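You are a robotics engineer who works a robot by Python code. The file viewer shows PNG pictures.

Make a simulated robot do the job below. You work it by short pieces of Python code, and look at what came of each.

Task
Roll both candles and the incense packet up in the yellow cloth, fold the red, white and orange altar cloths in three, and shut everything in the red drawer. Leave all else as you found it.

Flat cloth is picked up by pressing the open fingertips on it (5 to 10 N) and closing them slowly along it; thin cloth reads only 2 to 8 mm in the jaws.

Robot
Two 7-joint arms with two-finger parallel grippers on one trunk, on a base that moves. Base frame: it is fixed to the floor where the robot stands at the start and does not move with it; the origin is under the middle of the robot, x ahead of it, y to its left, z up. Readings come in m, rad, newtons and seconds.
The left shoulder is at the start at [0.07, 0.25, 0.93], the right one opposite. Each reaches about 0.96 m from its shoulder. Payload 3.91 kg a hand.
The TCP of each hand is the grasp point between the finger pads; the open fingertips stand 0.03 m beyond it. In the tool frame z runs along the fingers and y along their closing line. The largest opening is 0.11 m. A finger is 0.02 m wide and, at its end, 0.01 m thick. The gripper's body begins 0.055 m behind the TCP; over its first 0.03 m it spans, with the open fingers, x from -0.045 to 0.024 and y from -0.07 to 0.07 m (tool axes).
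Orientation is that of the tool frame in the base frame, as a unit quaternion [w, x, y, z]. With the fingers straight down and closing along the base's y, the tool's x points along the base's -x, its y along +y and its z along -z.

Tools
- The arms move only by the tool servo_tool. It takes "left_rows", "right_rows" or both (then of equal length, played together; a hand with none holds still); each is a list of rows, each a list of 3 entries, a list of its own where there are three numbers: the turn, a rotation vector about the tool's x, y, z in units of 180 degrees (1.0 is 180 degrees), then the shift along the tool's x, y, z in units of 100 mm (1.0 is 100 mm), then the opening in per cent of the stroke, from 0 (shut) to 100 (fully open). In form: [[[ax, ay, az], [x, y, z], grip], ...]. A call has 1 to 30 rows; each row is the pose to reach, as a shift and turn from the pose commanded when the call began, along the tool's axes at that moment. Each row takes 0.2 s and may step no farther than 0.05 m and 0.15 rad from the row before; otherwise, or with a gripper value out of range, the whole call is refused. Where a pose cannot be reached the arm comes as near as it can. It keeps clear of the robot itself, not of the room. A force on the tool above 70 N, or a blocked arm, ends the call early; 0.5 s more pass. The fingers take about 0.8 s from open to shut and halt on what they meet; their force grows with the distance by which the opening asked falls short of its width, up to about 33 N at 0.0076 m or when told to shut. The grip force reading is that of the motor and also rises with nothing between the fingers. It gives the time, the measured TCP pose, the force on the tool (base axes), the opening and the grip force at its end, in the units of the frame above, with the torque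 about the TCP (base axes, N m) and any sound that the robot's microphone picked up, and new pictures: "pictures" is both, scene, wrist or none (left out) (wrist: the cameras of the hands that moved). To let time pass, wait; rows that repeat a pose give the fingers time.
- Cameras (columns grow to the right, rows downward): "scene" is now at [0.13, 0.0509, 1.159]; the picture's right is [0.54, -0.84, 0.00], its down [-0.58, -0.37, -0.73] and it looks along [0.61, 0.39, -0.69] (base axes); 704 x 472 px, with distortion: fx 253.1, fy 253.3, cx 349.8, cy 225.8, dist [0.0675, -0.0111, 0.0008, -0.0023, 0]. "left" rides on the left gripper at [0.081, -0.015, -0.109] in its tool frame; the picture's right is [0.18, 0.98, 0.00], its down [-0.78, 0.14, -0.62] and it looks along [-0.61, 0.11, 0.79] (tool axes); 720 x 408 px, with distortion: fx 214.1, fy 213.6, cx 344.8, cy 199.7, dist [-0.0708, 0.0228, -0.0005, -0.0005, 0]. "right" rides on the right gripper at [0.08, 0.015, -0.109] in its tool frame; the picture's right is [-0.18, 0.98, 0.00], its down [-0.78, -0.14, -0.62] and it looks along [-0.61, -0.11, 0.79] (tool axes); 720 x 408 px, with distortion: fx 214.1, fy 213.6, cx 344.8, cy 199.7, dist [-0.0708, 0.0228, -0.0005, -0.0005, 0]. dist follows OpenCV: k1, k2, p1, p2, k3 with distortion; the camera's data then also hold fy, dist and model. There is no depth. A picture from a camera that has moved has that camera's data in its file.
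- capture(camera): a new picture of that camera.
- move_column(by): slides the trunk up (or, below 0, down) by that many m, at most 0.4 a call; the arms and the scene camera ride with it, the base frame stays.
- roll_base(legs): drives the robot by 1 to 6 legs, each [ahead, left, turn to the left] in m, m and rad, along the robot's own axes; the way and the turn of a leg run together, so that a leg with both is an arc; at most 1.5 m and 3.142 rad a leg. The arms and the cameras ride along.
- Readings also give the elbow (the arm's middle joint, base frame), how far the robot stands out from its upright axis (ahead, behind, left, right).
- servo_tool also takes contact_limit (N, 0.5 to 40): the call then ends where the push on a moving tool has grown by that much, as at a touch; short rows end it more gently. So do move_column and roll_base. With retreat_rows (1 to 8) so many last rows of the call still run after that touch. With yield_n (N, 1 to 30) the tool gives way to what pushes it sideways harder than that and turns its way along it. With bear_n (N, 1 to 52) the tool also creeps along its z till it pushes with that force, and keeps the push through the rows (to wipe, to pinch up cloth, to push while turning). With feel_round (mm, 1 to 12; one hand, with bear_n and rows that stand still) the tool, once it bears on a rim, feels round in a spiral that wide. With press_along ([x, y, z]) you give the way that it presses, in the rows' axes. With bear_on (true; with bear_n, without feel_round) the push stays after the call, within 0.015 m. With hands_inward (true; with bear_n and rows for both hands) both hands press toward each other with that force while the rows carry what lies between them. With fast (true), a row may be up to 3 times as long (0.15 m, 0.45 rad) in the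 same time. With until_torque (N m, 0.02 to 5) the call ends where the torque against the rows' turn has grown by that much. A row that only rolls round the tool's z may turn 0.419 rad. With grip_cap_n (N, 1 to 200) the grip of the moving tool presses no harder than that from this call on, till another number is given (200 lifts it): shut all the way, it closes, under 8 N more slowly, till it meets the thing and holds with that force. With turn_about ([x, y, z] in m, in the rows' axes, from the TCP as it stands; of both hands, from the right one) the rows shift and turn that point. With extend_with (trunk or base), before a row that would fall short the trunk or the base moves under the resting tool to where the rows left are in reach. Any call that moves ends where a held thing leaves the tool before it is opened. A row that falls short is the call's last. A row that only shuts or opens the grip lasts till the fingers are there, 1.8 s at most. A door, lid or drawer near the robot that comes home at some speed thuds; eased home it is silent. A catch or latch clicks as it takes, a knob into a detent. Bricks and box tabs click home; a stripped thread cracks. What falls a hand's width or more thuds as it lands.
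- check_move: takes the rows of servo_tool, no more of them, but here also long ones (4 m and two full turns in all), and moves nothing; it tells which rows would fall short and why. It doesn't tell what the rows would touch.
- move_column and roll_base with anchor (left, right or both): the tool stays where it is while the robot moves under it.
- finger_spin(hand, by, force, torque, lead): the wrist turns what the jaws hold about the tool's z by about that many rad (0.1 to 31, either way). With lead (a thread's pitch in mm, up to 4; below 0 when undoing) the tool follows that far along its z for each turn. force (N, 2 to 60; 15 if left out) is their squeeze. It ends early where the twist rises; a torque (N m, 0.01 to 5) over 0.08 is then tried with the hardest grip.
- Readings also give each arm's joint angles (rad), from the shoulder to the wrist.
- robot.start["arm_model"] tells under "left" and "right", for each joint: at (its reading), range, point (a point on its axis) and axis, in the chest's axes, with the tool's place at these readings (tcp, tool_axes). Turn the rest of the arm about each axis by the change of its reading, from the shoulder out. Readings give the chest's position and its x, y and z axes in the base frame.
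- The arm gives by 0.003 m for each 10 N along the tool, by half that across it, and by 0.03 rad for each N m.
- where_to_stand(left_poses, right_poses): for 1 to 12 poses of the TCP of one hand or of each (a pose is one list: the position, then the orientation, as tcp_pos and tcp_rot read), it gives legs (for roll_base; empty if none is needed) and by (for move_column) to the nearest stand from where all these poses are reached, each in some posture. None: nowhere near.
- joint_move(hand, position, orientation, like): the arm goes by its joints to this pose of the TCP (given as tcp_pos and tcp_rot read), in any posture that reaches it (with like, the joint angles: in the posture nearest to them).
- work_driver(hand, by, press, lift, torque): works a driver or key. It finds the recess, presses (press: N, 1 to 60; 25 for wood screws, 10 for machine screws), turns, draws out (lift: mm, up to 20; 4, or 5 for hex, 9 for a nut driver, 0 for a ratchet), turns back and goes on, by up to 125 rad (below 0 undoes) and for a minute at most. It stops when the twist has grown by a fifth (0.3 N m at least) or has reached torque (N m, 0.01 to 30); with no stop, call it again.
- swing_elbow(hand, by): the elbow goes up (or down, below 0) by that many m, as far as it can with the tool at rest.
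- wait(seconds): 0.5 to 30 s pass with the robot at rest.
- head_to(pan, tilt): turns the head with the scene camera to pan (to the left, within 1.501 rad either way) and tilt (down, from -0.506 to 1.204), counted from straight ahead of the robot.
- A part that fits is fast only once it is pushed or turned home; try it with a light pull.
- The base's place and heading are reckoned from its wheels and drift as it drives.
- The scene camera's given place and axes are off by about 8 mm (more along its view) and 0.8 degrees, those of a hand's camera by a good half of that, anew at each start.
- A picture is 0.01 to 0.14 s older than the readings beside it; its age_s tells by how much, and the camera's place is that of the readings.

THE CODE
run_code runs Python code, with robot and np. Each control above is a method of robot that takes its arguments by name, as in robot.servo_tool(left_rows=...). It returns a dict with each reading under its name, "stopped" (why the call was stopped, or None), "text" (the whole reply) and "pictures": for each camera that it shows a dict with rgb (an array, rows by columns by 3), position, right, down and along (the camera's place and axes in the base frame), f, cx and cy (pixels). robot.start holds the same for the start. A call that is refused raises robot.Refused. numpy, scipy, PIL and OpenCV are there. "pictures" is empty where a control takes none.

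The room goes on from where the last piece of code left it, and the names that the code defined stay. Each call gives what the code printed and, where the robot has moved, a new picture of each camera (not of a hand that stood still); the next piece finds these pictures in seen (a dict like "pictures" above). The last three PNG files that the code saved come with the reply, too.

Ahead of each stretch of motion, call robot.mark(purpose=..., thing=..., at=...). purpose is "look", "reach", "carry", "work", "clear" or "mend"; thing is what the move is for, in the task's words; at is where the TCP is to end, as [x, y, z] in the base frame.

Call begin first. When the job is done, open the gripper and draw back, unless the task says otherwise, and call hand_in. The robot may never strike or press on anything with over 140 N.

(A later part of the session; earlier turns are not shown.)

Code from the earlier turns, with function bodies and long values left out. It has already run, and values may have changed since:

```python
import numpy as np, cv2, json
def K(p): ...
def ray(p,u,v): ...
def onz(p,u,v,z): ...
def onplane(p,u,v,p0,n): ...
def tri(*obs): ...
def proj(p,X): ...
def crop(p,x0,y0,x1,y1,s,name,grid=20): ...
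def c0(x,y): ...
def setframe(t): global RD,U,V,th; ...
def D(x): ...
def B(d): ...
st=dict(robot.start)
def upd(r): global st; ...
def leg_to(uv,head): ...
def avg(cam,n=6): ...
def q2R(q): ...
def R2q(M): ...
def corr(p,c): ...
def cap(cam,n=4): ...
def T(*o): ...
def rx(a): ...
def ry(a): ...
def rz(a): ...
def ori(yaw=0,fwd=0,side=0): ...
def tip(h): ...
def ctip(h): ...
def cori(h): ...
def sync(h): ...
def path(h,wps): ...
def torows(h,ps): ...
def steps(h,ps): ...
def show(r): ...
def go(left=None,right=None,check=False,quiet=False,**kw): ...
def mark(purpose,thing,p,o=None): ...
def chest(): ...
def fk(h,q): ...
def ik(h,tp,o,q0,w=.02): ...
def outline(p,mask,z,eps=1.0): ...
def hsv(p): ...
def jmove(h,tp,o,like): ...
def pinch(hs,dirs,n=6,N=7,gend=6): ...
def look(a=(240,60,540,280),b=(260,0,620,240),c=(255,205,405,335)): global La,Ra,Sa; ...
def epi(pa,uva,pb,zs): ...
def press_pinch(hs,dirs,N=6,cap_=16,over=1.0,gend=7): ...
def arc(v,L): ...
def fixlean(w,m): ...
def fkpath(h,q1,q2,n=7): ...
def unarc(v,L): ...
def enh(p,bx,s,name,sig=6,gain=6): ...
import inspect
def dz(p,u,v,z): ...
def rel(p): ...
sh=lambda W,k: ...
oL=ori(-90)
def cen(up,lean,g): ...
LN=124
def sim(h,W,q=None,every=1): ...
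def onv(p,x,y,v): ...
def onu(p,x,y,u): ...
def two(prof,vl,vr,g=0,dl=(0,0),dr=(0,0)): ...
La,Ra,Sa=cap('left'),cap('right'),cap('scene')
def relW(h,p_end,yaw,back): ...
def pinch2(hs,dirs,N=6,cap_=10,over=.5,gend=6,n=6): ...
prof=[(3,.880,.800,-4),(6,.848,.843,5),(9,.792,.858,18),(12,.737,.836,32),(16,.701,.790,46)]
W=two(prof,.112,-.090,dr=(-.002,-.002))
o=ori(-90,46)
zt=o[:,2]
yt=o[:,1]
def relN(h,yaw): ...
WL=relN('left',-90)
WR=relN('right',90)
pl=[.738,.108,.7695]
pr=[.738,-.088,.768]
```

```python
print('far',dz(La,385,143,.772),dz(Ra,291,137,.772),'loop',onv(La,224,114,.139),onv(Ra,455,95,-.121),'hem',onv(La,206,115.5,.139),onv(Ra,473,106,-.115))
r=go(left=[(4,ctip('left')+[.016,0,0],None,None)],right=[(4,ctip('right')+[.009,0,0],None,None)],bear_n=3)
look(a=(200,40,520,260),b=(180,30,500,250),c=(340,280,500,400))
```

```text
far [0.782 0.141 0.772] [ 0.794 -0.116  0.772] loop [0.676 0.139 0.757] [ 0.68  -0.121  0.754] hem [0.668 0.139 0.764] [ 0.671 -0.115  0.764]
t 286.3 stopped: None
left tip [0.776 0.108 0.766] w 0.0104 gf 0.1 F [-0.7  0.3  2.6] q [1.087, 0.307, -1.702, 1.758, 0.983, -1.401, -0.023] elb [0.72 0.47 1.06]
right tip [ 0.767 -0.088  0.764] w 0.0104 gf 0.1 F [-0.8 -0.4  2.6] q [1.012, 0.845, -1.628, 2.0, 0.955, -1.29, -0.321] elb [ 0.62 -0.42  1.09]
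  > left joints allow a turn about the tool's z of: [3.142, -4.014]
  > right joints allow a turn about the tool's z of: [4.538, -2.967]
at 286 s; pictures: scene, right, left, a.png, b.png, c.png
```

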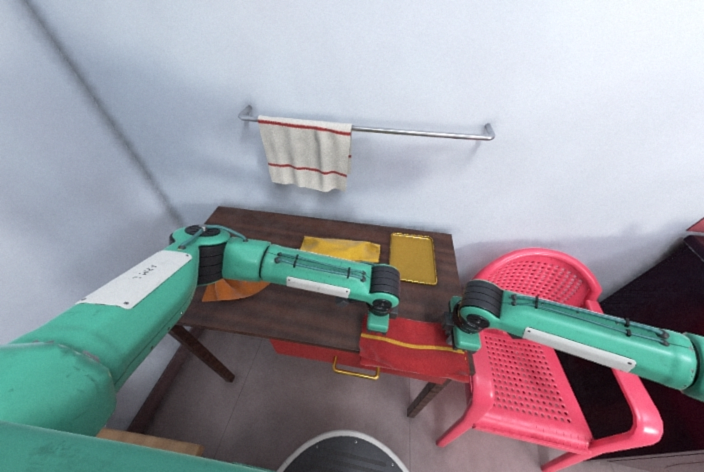

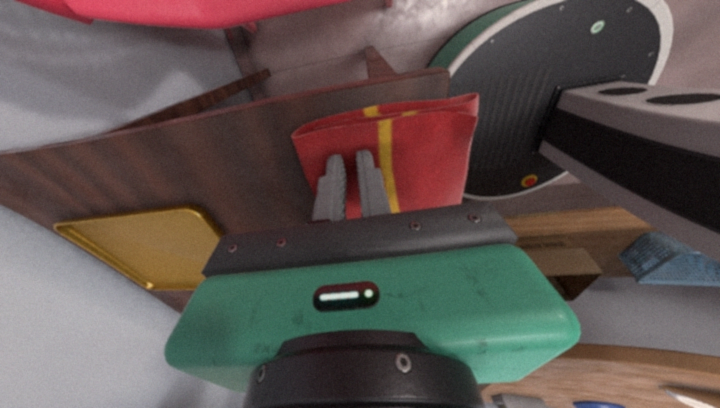

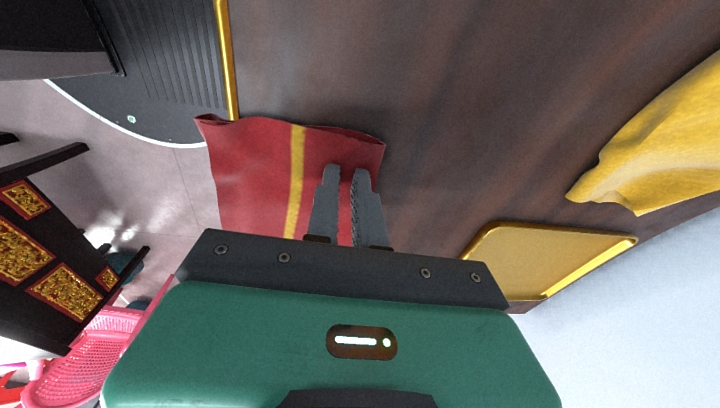

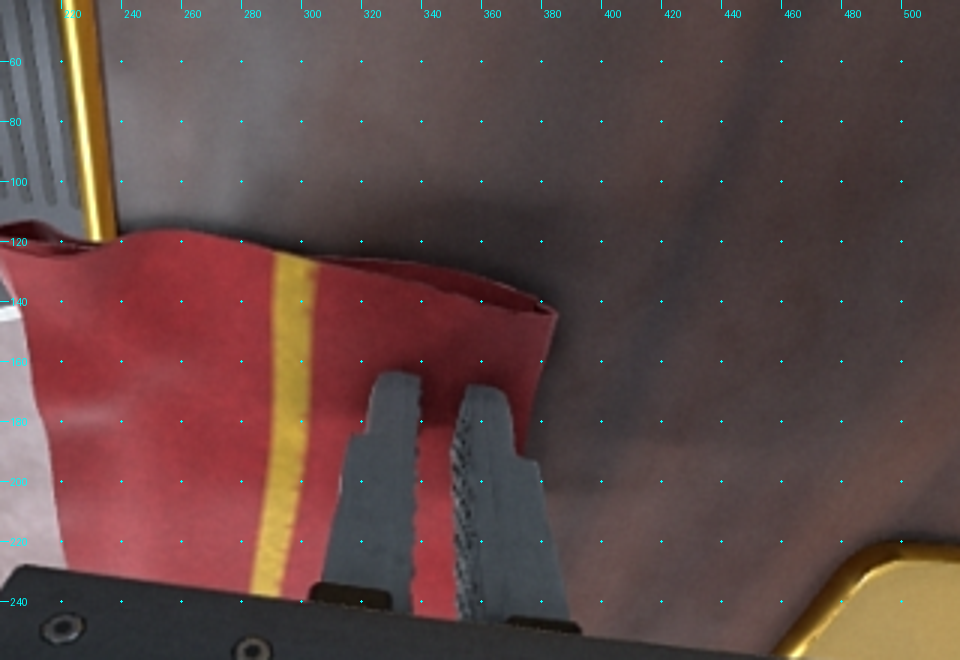

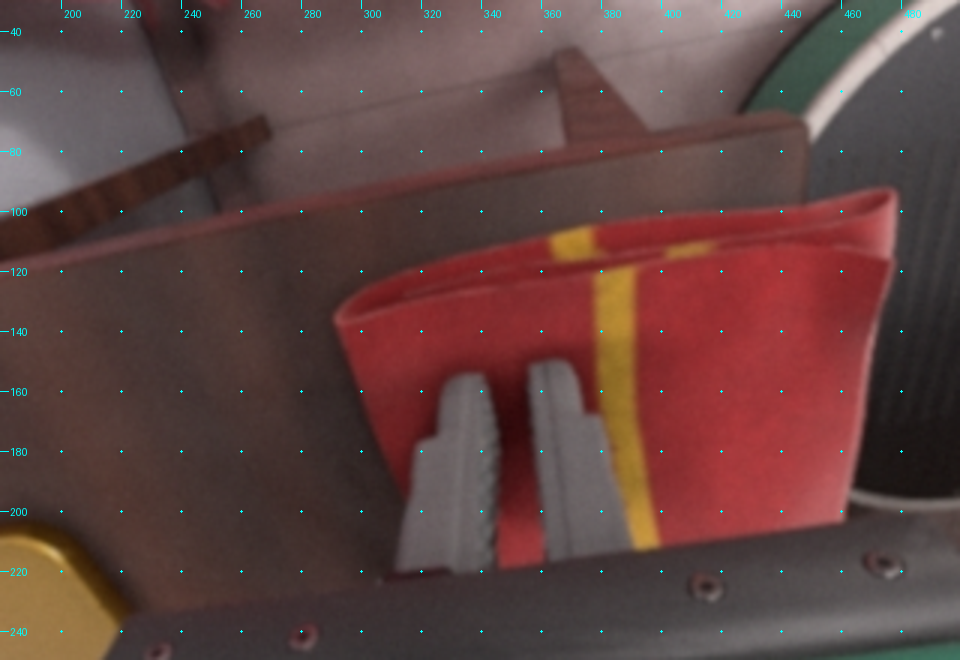

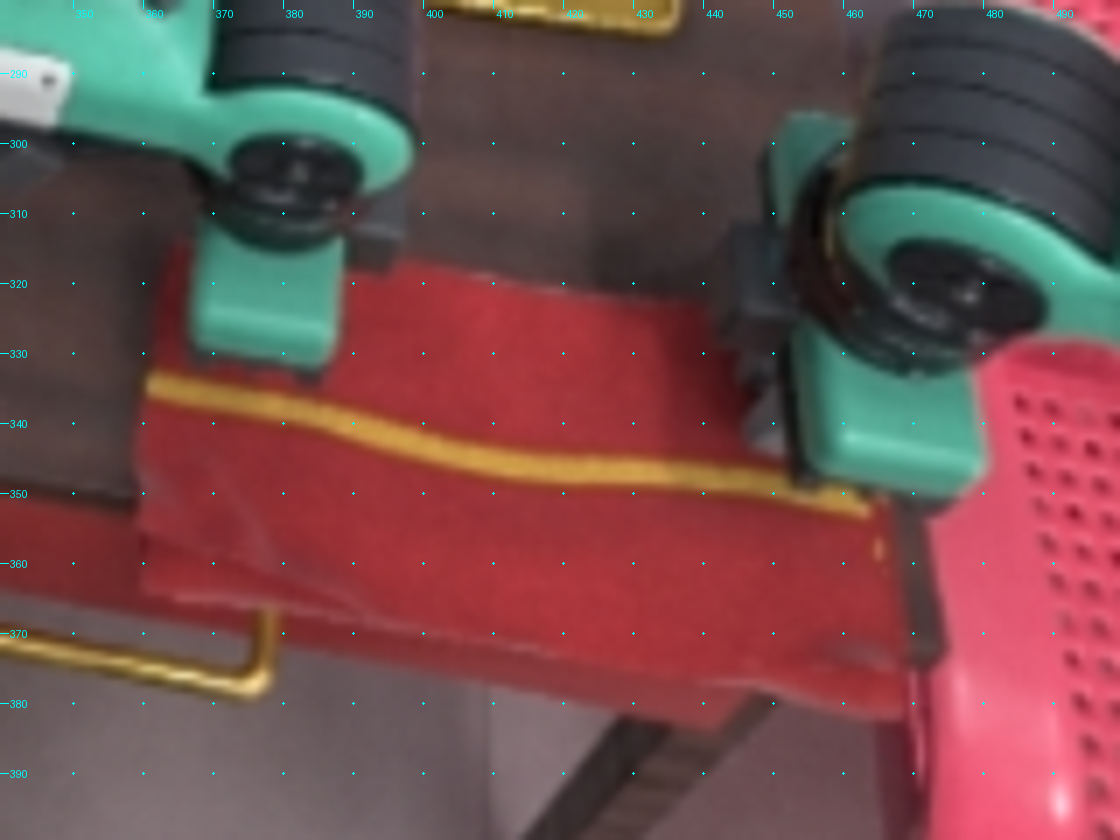

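```python
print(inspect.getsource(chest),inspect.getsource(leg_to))
chest0=chest
def with_stance(du,dv,phi,dzz):
    c,C=chest0();b=np.array(st['robot x, y, heading'][:2]+[0.])
    Rz=rz(phi);c2=b+Rz@(c-b)+B([du,dv,dzz]);C2=Rz@C
    return lambda:(c2,C2)
def evalst(stance,poses,verbose=True):
    global chest
    chest=with_stance(*stance);bad=0
    try:
        for h in('left','right'):
            q=np.array([1.3,.5,-1.6,1.7,.5,-1.4,0]);out=[]
            for tp,o in poses[h]:
                q,e,el=ik(h,tp,o,np.r_[1.3,q[1],-1.6,q[3:]]);out.append('(%.1f %.1f %.1f%s)'%(q[1],q[3],q[5],'!' if e>.02 else ''));bad+=e>.02
            if verbose: print(' ',h[0],' '.join(out))
    finally: chest=chest0
    return bad
def pz(prof,vl,vr,yaw=0):
    return dict(left=[((u,vl,z),rz(yaw)@ori(-90,l_)) for u,z,l_ in prof],right=[((u,vr,z),rz(yaw)@ori(90,l_)) for u,z,l_ in prof])
def cat(*ps): return {h:sum([p[h] for p in ps],[]) for h in('left','right')}
foldp=[(.95,1.14,42),(.79,1.02,20),(.70,.945,-5),(.76,.785,-46),(.905,.765,0),(.81,.86,18),(.715,.79,46)]
white=cat(pz([(1.116,.99,124),(.925,1.115,86),(.845,1.15,62)],.46,.278),pz(foldp,.38,.185))
orange=pz(foldp,.655,.465)
for stn in [(0,0,15,0),(0,0,22,0),(.03,0,22,-.03),(0,0,30,0),(.05,0,30,-.03),(.06,0,25,-.04)]:
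    print(stn);evalst(stn,white);evalst(stn,orange)
```

```text
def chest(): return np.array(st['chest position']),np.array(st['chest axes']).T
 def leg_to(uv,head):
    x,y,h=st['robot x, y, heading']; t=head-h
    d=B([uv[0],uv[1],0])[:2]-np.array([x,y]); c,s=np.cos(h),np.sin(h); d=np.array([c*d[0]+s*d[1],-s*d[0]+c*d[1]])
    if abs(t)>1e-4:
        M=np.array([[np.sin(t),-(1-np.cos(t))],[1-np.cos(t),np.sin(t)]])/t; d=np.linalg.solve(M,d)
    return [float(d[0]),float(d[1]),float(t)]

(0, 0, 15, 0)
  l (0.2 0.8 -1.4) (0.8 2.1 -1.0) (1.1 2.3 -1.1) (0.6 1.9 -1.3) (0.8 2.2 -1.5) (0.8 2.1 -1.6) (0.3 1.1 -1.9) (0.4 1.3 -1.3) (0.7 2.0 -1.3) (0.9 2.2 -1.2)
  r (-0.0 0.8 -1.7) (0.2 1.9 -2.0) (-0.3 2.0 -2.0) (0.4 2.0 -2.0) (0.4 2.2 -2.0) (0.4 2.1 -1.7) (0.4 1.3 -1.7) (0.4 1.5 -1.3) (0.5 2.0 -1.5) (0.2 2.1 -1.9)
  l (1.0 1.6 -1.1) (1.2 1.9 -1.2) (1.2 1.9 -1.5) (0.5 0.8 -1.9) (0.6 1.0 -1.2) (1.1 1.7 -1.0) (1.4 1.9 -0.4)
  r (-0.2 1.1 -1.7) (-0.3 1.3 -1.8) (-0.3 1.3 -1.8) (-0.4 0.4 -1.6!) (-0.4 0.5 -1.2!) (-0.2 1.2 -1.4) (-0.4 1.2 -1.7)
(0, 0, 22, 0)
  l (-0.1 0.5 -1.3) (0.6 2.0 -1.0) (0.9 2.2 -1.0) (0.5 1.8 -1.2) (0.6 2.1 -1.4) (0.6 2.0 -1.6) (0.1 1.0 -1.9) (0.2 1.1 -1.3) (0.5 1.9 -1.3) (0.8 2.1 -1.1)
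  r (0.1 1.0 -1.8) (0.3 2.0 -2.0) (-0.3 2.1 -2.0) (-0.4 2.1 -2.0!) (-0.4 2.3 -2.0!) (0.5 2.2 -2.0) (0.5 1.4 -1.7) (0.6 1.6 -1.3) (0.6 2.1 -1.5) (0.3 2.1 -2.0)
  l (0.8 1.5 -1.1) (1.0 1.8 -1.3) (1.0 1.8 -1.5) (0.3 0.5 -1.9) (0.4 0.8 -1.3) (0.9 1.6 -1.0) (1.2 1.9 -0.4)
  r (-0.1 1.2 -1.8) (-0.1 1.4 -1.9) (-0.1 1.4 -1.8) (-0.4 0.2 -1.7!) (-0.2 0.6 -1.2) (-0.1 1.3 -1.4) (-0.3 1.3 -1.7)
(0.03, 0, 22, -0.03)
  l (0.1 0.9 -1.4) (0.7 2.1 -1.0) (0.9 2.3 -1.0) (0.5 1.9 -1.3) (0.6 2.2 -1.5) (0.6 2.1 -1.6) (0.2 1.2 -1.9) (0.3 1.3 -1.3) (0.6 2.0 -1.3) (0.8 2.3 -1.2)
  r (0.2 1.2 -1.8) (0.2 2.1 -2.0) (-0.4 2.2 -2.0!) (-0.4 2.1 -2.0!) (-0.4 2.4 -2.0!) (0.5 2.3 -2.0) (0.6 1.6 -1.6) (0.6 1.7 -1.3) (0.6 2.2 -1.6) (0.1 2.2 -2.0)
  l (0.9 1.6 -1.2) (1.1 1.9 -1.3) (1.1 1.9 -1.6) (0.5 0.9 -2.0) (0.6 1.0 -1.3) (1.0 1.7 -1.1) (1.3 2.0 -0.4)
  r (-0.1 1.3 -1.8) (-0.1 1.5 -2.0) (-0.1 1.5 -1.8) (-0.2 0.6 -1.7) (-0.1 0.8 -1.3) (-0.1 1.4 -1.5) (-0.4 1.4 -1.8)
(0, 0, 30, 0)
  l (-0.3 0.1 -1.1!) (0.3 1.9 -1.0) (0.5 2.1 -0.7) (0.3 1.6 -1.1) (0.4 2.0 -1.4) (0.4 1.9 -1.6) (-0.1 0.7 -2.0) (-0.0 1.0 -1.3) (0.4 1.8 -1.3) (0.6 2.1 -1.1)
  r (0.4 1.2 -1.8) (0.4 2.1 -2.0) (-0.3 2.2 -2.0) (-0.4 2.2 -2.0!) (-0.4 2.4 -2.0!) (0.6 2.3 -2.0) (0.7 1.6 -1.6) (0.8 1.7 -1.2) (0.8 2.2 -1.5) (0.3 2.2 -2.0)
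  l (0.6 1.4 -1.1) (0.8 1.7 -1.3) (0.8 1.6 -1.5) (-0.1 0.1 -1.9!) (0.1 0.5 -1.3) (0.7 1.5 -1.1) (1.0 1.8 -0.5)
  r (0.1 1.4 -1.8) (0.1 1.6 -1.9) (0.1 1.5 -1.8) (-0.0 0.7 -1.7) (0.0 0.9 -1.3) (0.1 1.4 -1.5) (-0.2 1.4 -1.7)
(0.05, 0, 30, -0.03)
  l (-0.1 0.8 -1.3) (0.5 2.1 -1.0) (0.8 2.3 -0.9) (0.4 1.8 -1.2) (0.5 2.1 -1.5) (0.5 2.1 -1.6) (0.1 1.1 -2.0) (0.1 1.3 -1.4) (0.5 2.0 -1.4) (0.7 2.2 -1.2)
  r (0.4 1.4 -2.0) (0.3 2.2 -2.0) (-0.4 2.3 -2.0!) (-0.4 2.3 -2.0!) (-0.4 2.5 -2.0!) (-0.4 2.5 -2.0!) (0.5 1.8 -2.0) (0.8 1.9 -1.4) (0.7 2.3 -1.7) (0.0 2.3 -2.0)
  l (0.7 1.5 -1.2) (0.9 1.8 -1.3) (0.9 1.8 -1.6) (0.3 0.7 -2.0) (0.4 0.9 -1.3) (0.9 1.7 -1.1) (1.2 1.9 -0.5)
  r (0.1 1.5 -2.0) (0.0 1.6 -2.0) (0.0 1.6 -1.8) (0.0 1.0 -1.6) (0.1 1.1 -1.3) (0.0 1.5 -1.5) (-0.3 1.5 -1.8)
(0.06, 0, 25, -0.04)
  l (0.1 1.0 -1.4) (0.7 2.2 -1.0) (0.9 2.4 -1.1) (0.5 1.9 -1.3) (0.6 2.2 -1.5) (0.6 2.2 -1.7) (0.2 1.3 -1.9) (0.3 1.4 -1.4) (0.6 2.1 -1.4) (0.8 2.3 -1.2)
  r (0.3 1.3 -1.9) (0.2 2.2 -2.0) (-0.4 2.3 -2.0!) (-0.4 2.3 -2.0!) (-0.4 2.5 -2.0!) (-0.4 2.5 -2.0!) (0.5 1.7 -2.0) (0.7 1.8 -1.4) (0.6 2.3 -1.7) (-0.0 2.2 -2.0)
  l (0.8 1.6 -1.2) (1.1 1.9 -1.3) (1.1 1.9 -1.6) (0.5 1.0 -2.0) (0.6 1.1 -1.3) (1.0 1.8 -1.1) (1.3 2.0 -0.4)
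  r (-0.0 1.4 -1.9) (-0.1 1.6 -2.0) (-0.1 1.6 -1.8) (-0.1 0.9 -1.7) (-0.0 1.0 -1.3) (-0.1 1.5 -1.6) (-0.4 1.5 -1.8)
at 286 s; pictures: none, as the robot has not moved
```

```python
for stn in [(0,0,5,0),(0,0,9,0),(0,0,12,0),(0.02,0,6,0)]:
    print(stn);evalst(stn,white)
print(st['robot x, y, heading'],D(np.array(st['robot x, y, heading'][:2]+[0])))
```

```text
(0, 0, 5, 0)
  l (0.4 1.0 -1.5) (1.2 2.2 -1.0) (1.3 2.4 -1.1) (0.9 2.0 -1.3) (1.0 2.3 -1.5) (1.0 2.3 -1.5) (0.6 1.3 -1.8) (0.6 1.5 -1.2) (0.9 2.1 -1.3) (1.0 2.3 -1.2)
  r (-0.4 0.4 -1.4) (0.0 1.8 -1.9) (-0.0 1.9 -2.0) (0.3 1.8 -1.8) (0.2 2.0 -1.9) (0.2 2.0 -1.8) (0.1 1.1 -1.8) (0.2 1.3 -1.3) (0.3 1.9 -1.5) (0.1 2.0 -1.8)
(0, 0, 9, 0)
  l (0.3 1.0 -1.5) (1.1 2.2 -1.0) (1.2 2.4 -1.1) (0.8 2.0 -1.3) (0.9 2.2 -1.5) (0.9 2.2 -1.6) (0.5 1.2 -1.8) (0.5 1.4 -1.3) (0.8 2.1 -1.3) (1.0 2.3 -1.2)
  r (-0.2 0.6 -1.5) (0.1 1.8 -1.9) (0.0 2.0 -2.0) (0.4 1.9 -1.8) (0.3 2.1 -1.9) (0.3 2.1 -1.7) (0.2 1.2 -1.7) (0.3 1.4 -1.3) (0.3 1.9 -1.5) (0.1 2.0 -1.9)
(0, 0, 12, 0)
  l (0.2 0.9 -1.4) (0.9 2.2 -1.0) (1.1 2.4 -1.1) (0.7 1.9 -1.3) (0.8 2.2 -1.5) (0.8 2.2 -1.6) (0.4 1.2 -1.9) (0.5 1.3 -1.3) (0.8 2.0 -1.3) (0.9 2.2 -1.2)
  r (-0.1 0.7 -1.6) (0.1 1.9 -1.9) (0.1 2.0 -2.0) (0.4 1.9 -1.8) (0.4 2.1 -1.9) (0.4 2.1 -1.7) (0.3 1.3 -1.7) (0.3 1.4 -1.3) (0.4 2.0 -1.5) (0.2 2.0 -1.9)
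(0.02, 0, 6, 0)
  l (0.5 1.1 -1.5) (1.2 2.3 -1.0) (1.3 2.5 -1.1!) (0.9 2.1 -1.4) (1.0 2.3 -1.5) (1.0 2.3 -1.5) (0.6 1.4 -1.8) (0.6 1.5 -1.2) (0.9 2.1 -1.3) (1.0 2.3 -1.2)
  r (-0.3 0.6 -1.6) (0.0 1.8 -1.9) (-0.0 2.0 -2.0) (0.3 1.9 -1.8) (0.2 2.1 -1.9) (0.3 2.1 -1.8) (0.2 1.2 -1.7) (0.2 1.4 -1.3) (0.3 1.9 -1.5) (0.1 2.0 -1.9)
[0.2651, 0.2073, 0.295] [0.314 0.12  0.   ]
at 286 s; pictures: none, as the robot has not moved
```

```python
mark('clear','red altar cloth',[.86,.24,.90],ori(-90,45))
r=go(left=[(2,[.777,.112,.795],ori(-90,8),14),(8,[.90,.27,.90],ori(-90,50),30)],right=[(2,[.769,-.085,.793],ori(90,8),14),(8,[.90,.085,.90],ori(90,50),30)],quiet=True)
mark('reach','white altar cloth',[1.11,.46,.98],ori(-90,LN))
r=upd(robot.roll_base(legs=[[0,0,np.radians(10)]]));show(r);sync('left');sync('right')
print(st['robot x, y, heading'],st['chest position'])
Sa=cap('scene');crop(Sa,200,90,560,400,3,'c.png',20)
```

```text
Traceback (most recent call last):
  File "code124", line 2, in <module>
    r=go(left=[(2,[.777,.112,.795],ori(-90,8),14),(8,[.90,.27,.90],ori(-90,50),30)],right=[(2,[.769,-.085,.793],ori(90,8),14),(8,[.90,.085,.90],ori(90,50),30)],quiet=True)
  File "code12", line 57, in go
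    elif not kw.get('fast'): assert a<.05 and b<.15,(h,a,b)
                                    ^^^^^^^^^^^^^^^
AssertionError: ('left', np.float64(0.05062369034996219), 0.12217304763960325)
at 286 s; pictures: none, as the robot has not moved
```

```python
mark('clear','red altar cloth',[.9,.27,.90],ori(-90,50))
r=go(left=[(2,[.777,.112,.795],ori(-90,8),14),(10,[.90,.27,.90],ori(-90,50),30)],right=[(2,[.769,-.085,.793],ori(90,8),14),(10,[.90,.085,.90],ori(90,50),30)],quiet=True)
mark('reach','white altar cloth',[1.11,.46,.98],ori(-90,LN))
r=upd(robot.roll_base(legs=[[0,0,float(np.radians(10))]]));show(r);sync('left');sync('right')
print(st['robot x, y, heading'],st['chest position'])
Sa=cap('scene');crop(Sa,240,90,600,400,3,'c.png',20)
```

```text
t 290.8 stopped: None
left tip [0.865 0.37  0.899] w 0.0281 gf 0.1 F [ 0.4 -0.5  0.5] q [1.243, 0.74, -1.794, 2.128, 0.215, -1.349, 0.126] elb [0.58 0.68 1.14]
right tip [0.898 0.187 0.899] w 0.0303 gf 0.0 F [ 0.3 -0.5  0.2] q [1.119, 0.443, -1.644, 1.991, 0.204, -1.531, 0.061] elb [ 0.78 -0.21  1.08]
[0.263, 0.2081, 0.463] [0.2668, 0.2096, 1.2401]
at 291 s; pictures: scene, right, left, c.png
```

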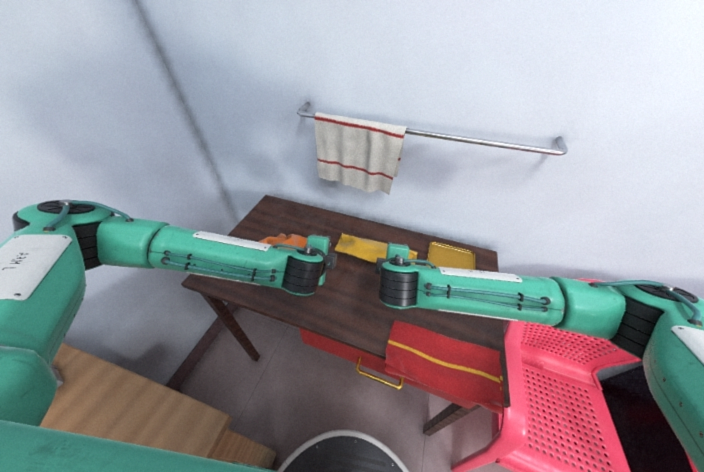

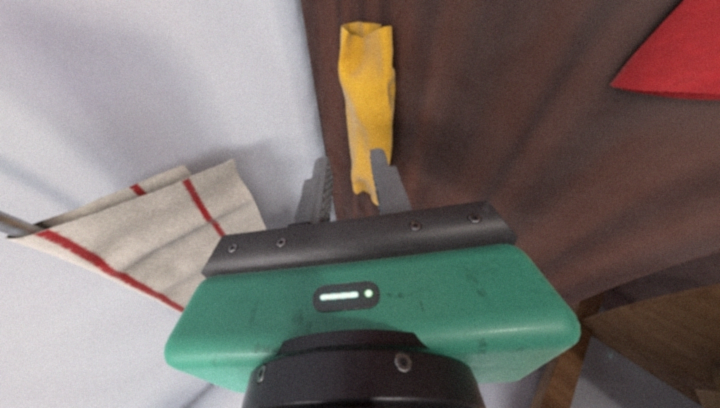

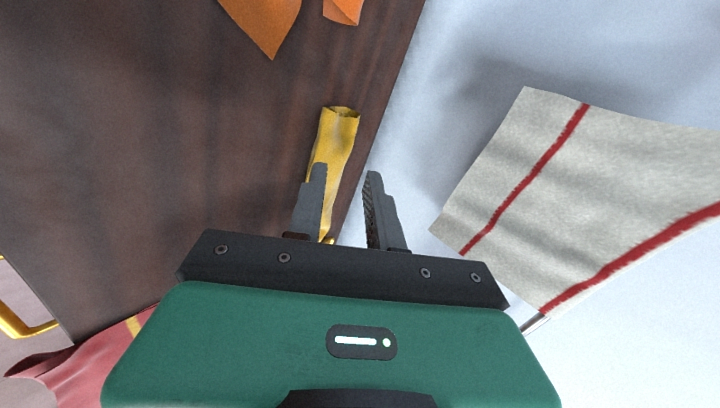

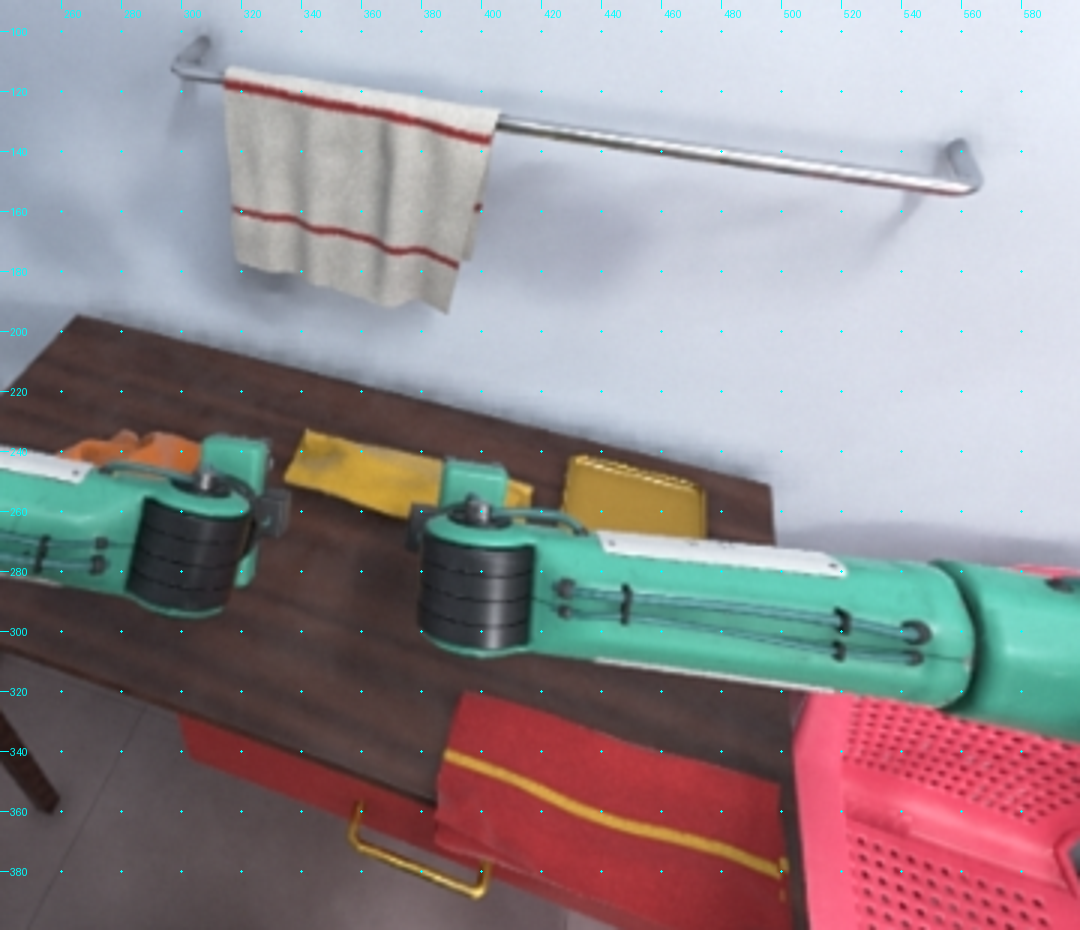

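```python
La,Ra=cap('left'),cap('right')
print('desk',dz(Sa,265.5,194.7,.76),dz(Sa,496.5,251.5,.76),dz(Sa,299,326,.76),dz(Sa,384,356,.76))
print('L corner',T((La,524.5,86),(Sa,318,177)),'stripe',T((La,587,104),(Sa,317.3,159.5)))
print('R corner',T((Ra,234,159),(Sa,388.7,194),(La,429,230)),'stripe',T((Ra,187,181),(Sa,392.3,178),(La,461,254)))
print('back R',T((Ra,184,166),(Sa,396.5,176.5)))
crop(Sa,300,100,420,200,9,'c.png',10);crop(La,410,70,620,270,5,'a.png',10)
```

```text
desk [1.157 0.784 0.76 ] [ 1.159 -0.141  0.76 ] [0.694 0.386 0.76 ] [0.697 0.147 0.76 ]
L corner (array([1.089, 0.49 , 0.968]), [0.0006, 0.0006]) stripe (array([1.093, 0.488, 1.032]), [0.0006, 0.0006])
R corner (array([1.097, 0.253, 0.956]), [0.004, 0.0024, 0.0031]) stripe (array([1.092, 0.249, 1.02 ]), [0.0032, 0.003, 0.0007])
back R (array([1.113, 0.24 , 1.013]), [0.0025, 0.0025])
at 291 s; pictures: c.png, a.png
```

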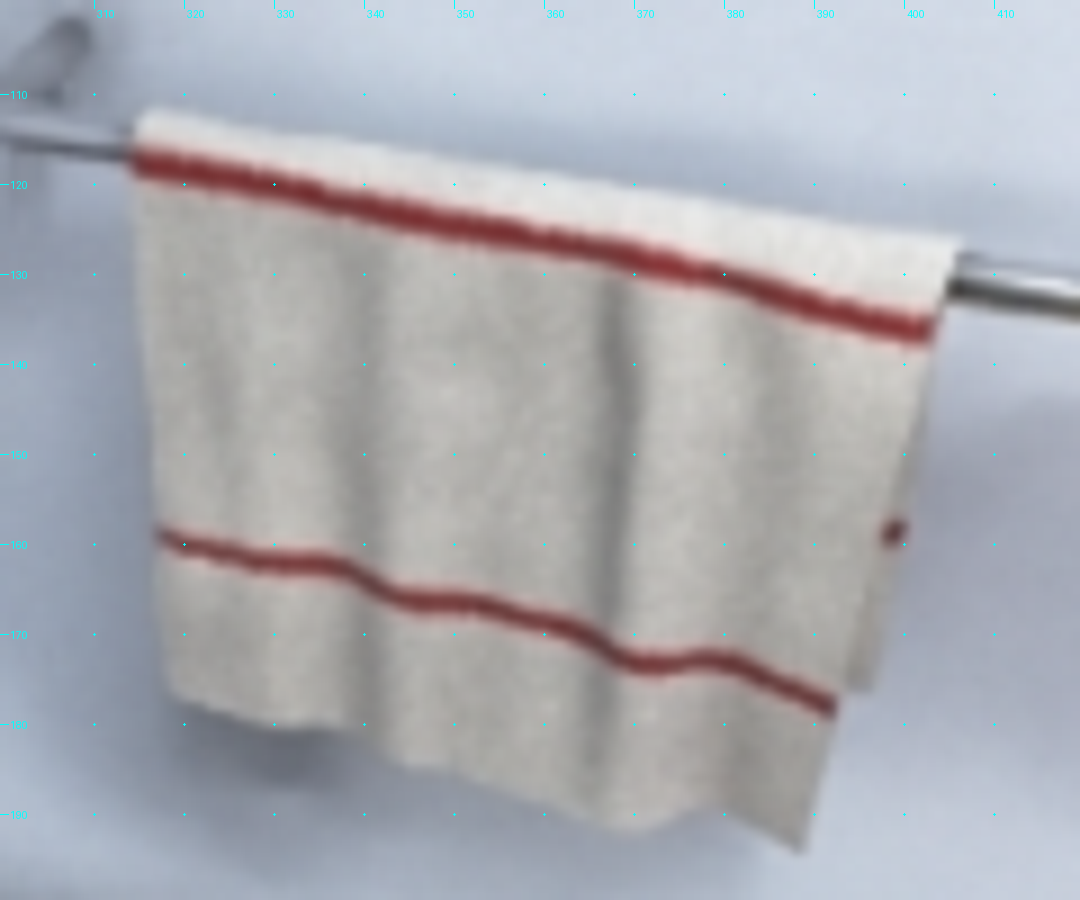

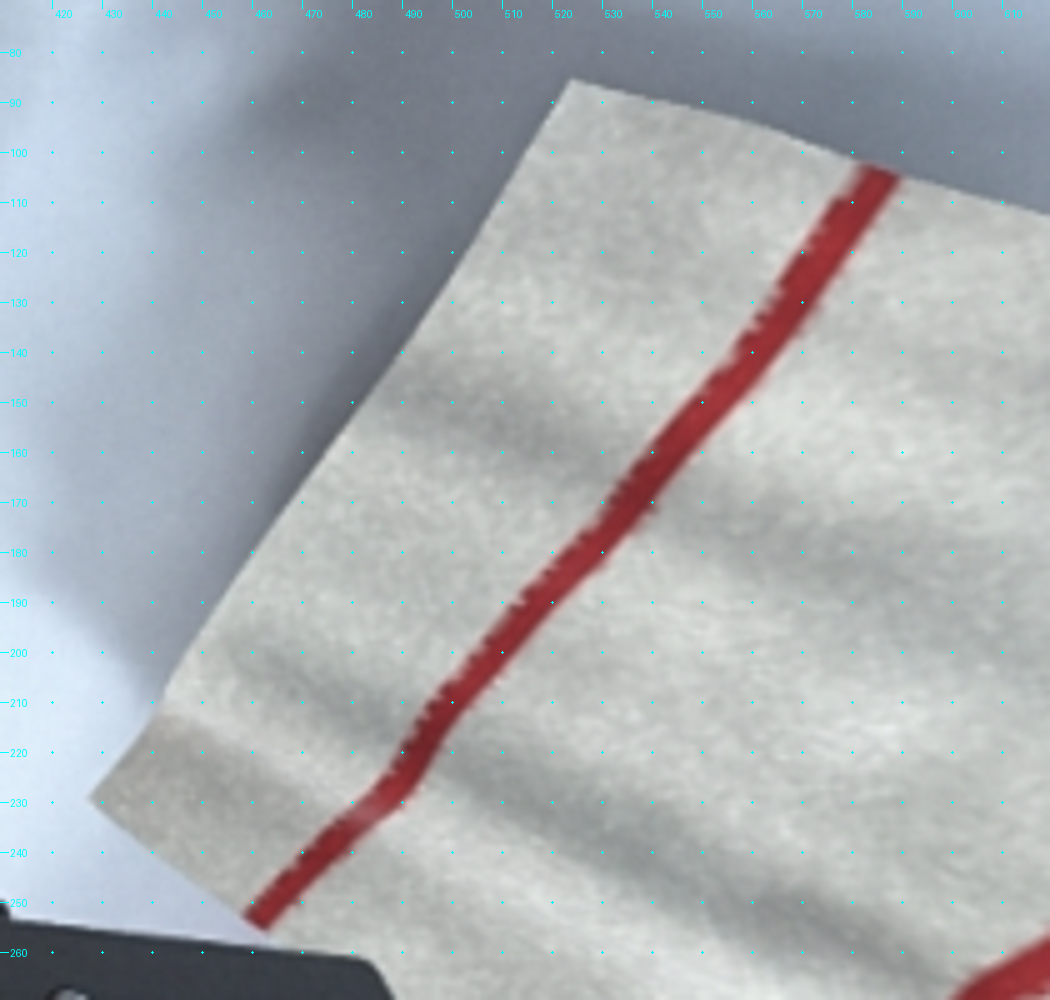

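```python
pl=cen([1.058,.463,.992],LN,52);pr=cen([1.064,.274,.983],LN,52)
WL=[(6,[1.00,.435,.945],ori(-90,92),46),(11,pl,ori(-90,LN),52)]
WR=[(6,[1.015,.25,.94],ori(90,92),46),(11,pr,ori(90,LN),52)]
go(left=WL,right=WR,check=True)
sim('left',WL,every=4);sim('right',WR,every=4)
```

```text
left steps 0.033 0.125
right steps 0.03 0.125
every row is in reach
l 4 [0.949 0.412 0.928] [ 1.173  0.792 -1.826  1.915 -0.436 -1.096  0.35 ] 0.0 elb [0.561 0.691 1.123] wr [0.735 0.4   0.973]
l 8 [1.038 0.45  0.958] [ 1.115  0.674 -1.801  1.481 -1.052 -1.084  0.817] 0.0 elb [0.586 0.658 1.094] wr [0.825 0.45  0.902]
r 4 [0.971 0.228 0.925] [ 1.118  0.267 -1.765  1.694 -0.267 -1.594  0.23 ] 0.0 elb [ 0.785 -0.141  1.065] wr [0.756 0.216 0.97 ]
r 8 [1.048 0.263 0.951] [ 1.125  0.071 -1.879  1.211 -0.617 -1.584  0.461] 0.0 elb [ 0.78  -0.063  1.061] wr [0.836 0.263 0.895]
at 291 s; pictures: scene
```

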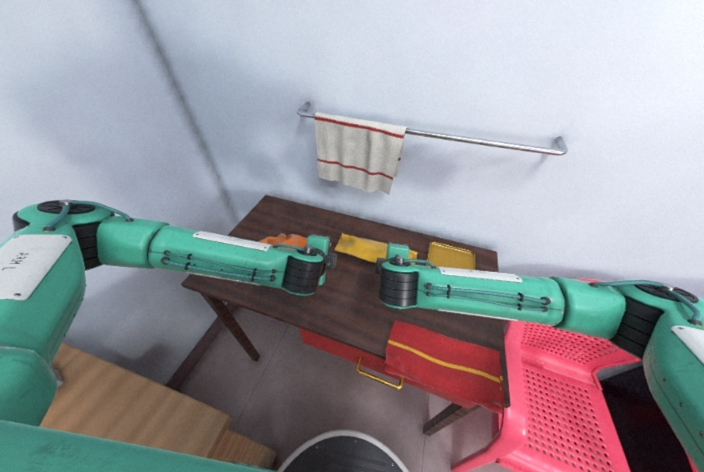

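```python
LN=121
pl=cen([1.058,.463,.992],LN,52);pr=cen([1.064,.274,.983],LN,52)
WL=[(6,[1.00,.435,.947],ori(-90,92),46),(11,pl,ori(-90,LN),52)]
WR=[(6,[1.015,.25,.94],ori(90,92),46),(11,pr,ori(90,LN),52)]
r=go(left=WL,right=WR)
look(a=(240,60,480,240),b=(220,60,460,240),c=(300,100,420,220))
```

```text
t 293.5 stopped: None
left tip [1.071 0.464 0.969] w 0.0522 gf 0.1 F [ 0.4 -0.8 -1.1] q [1.049, 0.536, -1.738, 1.162, -1.335, -1.234, 1.056] elb [0.61 0.62 1.06]
right tip [1.078 0.276 0.961] w 0.0503 gf 0.1 F [-0.1 -0.1  0.3] q [1.077, -0.056, -1.918, 0.848, -0.848, -1.588, 0.641] elb [ 0.76 -0.01  1.05]
  > left joints allow a turn about the tool's z of: [4.189, -1.92]
  > right joints allow a turn about the tool's z of: [2.443, -3.84]
at 293 s; pictures: scene, right, left, a.png, b.png, c.png
```

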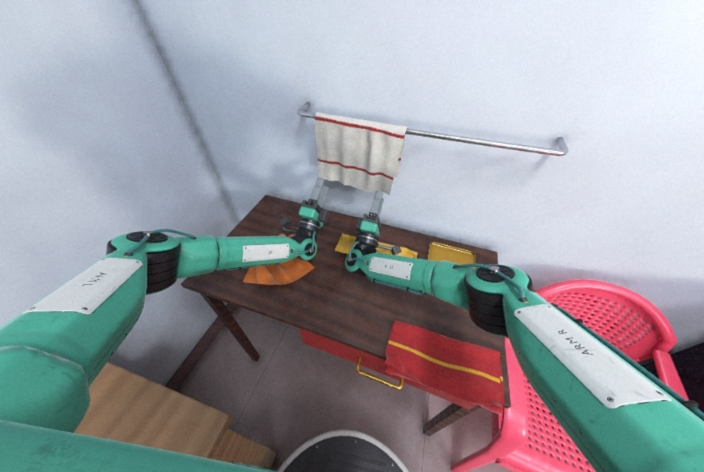

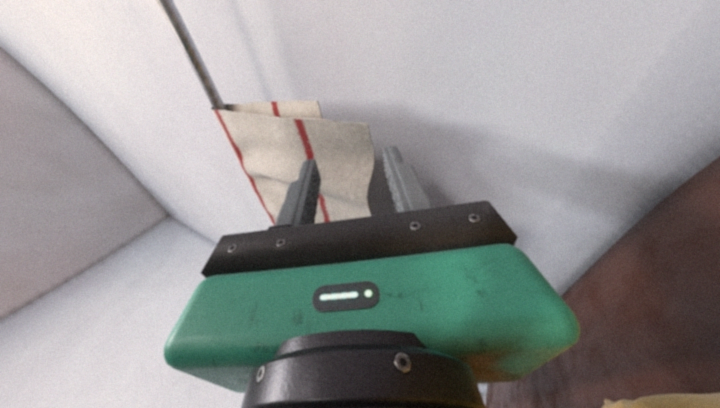

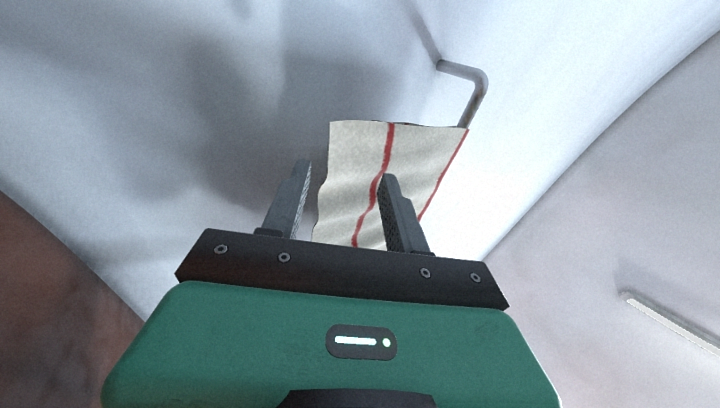

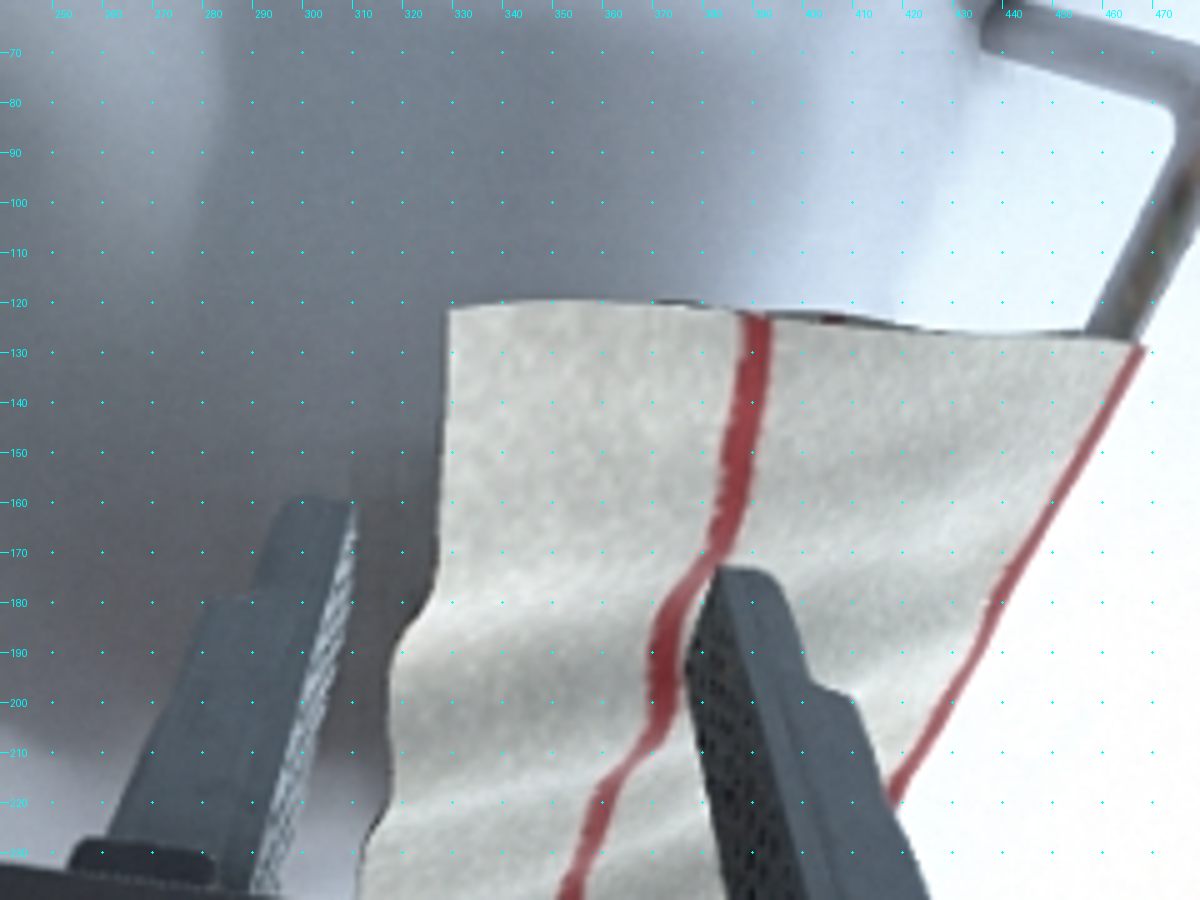

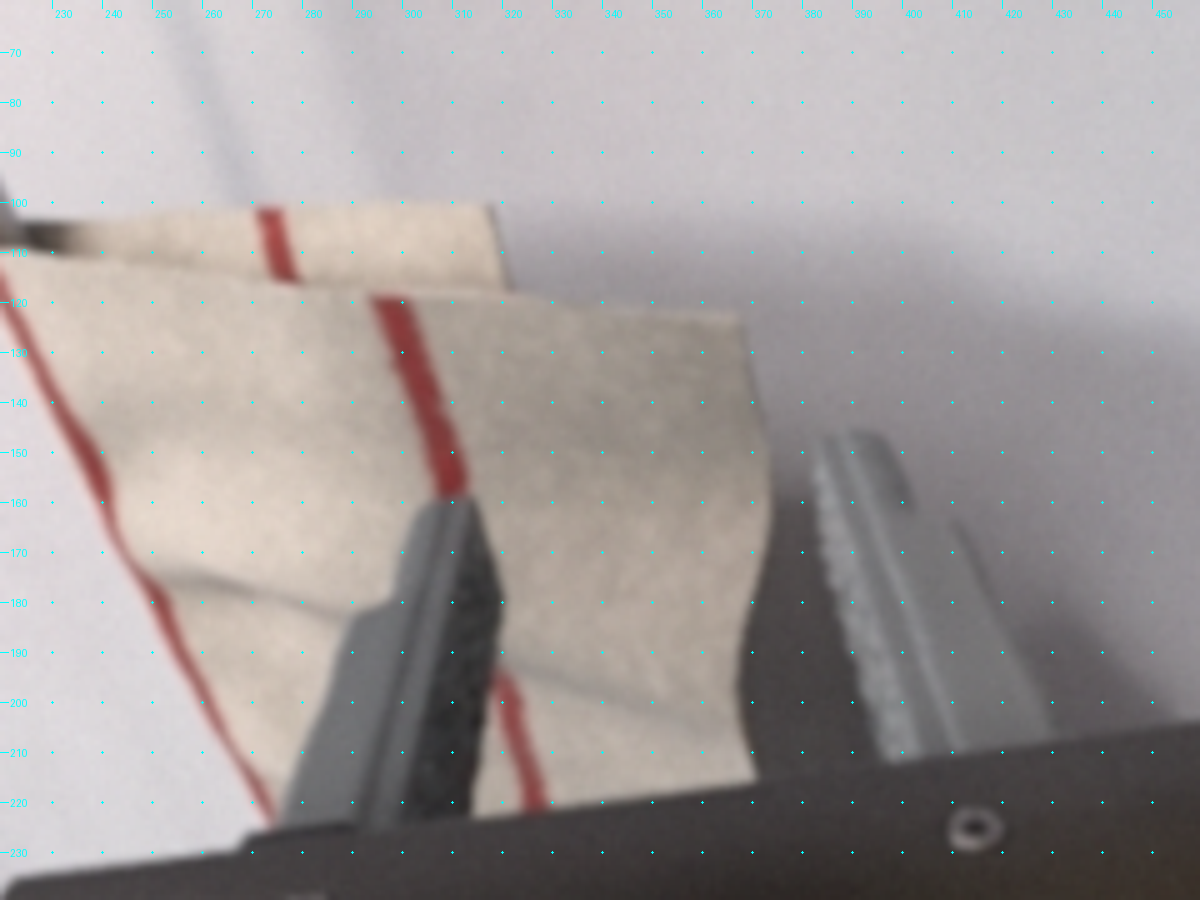

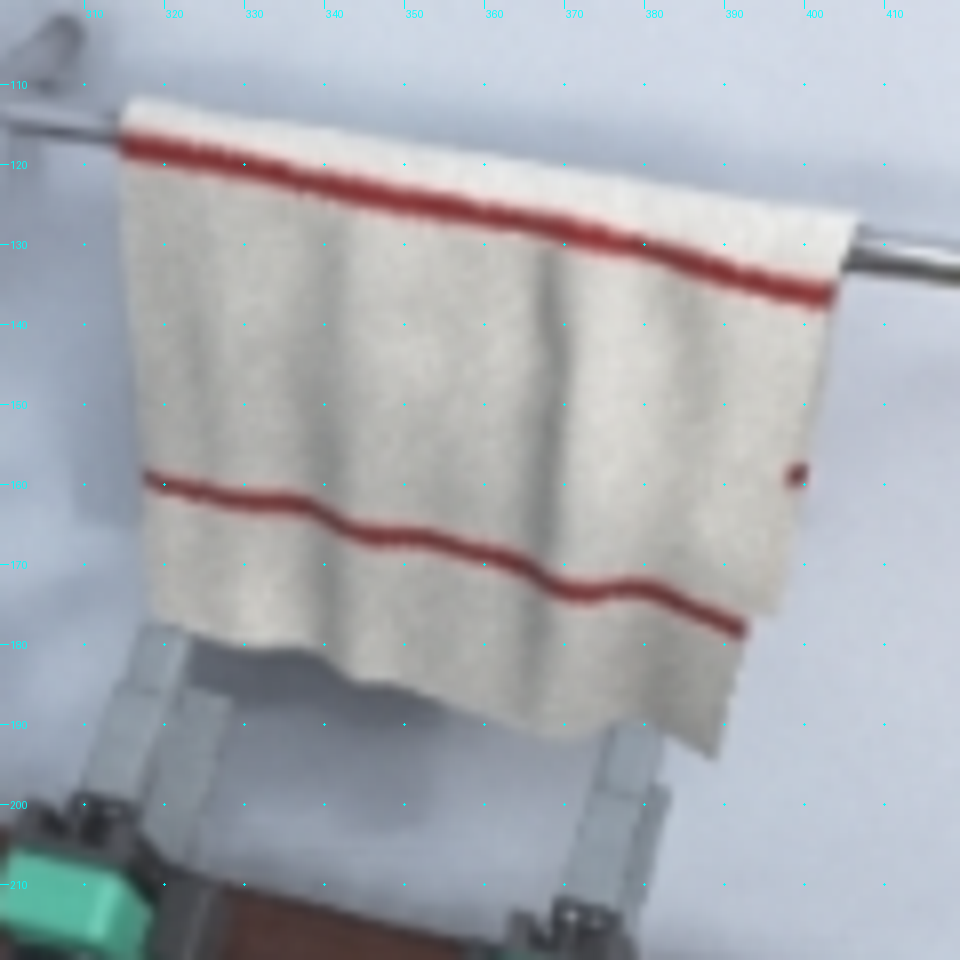

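```python
print('L corner',T((La,329,121.5),(Sa,318,177)),'R corner',T((Ra,368,122),(Sa,389,194)))
for u0 in(1.09,1.10,1.11): print(u0,'hem L',[onu(La,*a,u0) for a in[(328,145),(327.5,160)]],'hem R',[onu(Ra,*a,u0) for a in[(372,143),(374,158)]])
print('fingers L',onv(La,310,160,.474),onv(La,383,173,.474),' R',onv(Ra,314,159,.266),onv(Ra,383,146,.266))
print('back',T((Ra,318,100.5),(Sa,396.5,176.5)))
```

```text
L corner (array([1.095, 0.494, 0.965]), [0.0012, 0.0012]) R corner (array([1.101, 0.253, 0.953]), [0.002, 0.002])
1.09 hem L [array([1.09 , 0.479, 0.964]), array([1.09 , 0.466, 0.966])] hem R [array([1.09 , 0.267, 0.946]), array([1.09 , 0.28 , 0.946])]
1.1 hem L [array([1.1  , 0.474, 0.97 ]), array([1.1  , 0.46 , 0.972])] hem R [array([1.1  , 0.272, 0.952]), array([1.1  , 0.286, 0.951])]
1.11 hem L [array([1.11 , 0.469, 0.976]), array([1.11 , 0.454, 0.978])] hem R [array([1.11 , 0.277, 0.957]), array([1.11 , 0.292, 0.957])]
fingers L [1.08  0.474 0.946] [1.051 0.474 0.99 ]  R [1.057 0.266 0.977] [1.085 0.266 0.935]
back (array([1.118, 0.241, 1.012]), [0.0015, 0.0015])
at 293 s; pictures: none, as the robot has not moved
```

```python
ul=[1.111,.464,.993];ur=[1.121,.275,.986]
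WL=[(4,cen(ul,LN,52),None,52),(8,cen(ul,LN,6),None,6),(9,cen(ul,LN,2),None,0),(10,None,None,0)]
WR=[(4,cen(ur,LN,52),None,52),(8,cen(ur,LN,6),None,6),(9,cen(ur,LN,2),None,0),(10,None,None,0)]
go(left=WL,right=WR,check=True)
r=go(left=WL,right=WR,grip_cap_n=200)
look(a=(270,90,450,230),b=(260,80,440,220),c=(300,100,420,220))
```

```text
left steps 0.018 0.0
right steps 0.02 0.0
every row is in reach
t 296.4 stopped: None
left tip [1.111 0.464 0.992] w 0.0019 gf 32.5 F [ 0.1 -0.8 -1.3] q [1.101, 0.473, -1.738, 1.047, -1.318, -1.18, 1.112] elb [0.63 0.6  1.07]
right tip [1.121 0.276 0.985] w 0.0019 gf 32.7 F [ 0.  -0.2 -0.2] q [1.124, -0.089, -1.916, 0.726, -0.806, -1.487, 0.691] elb [0.76 0.   1.06]
  > left joints allow a turn about the tool's z of: [4.189, -1.745]
  > right joints allow a turn about the tool's z of: [2.269, -3.84]
at 296 s; pictures: scene, right, left, a.png, b.png, c.png
```

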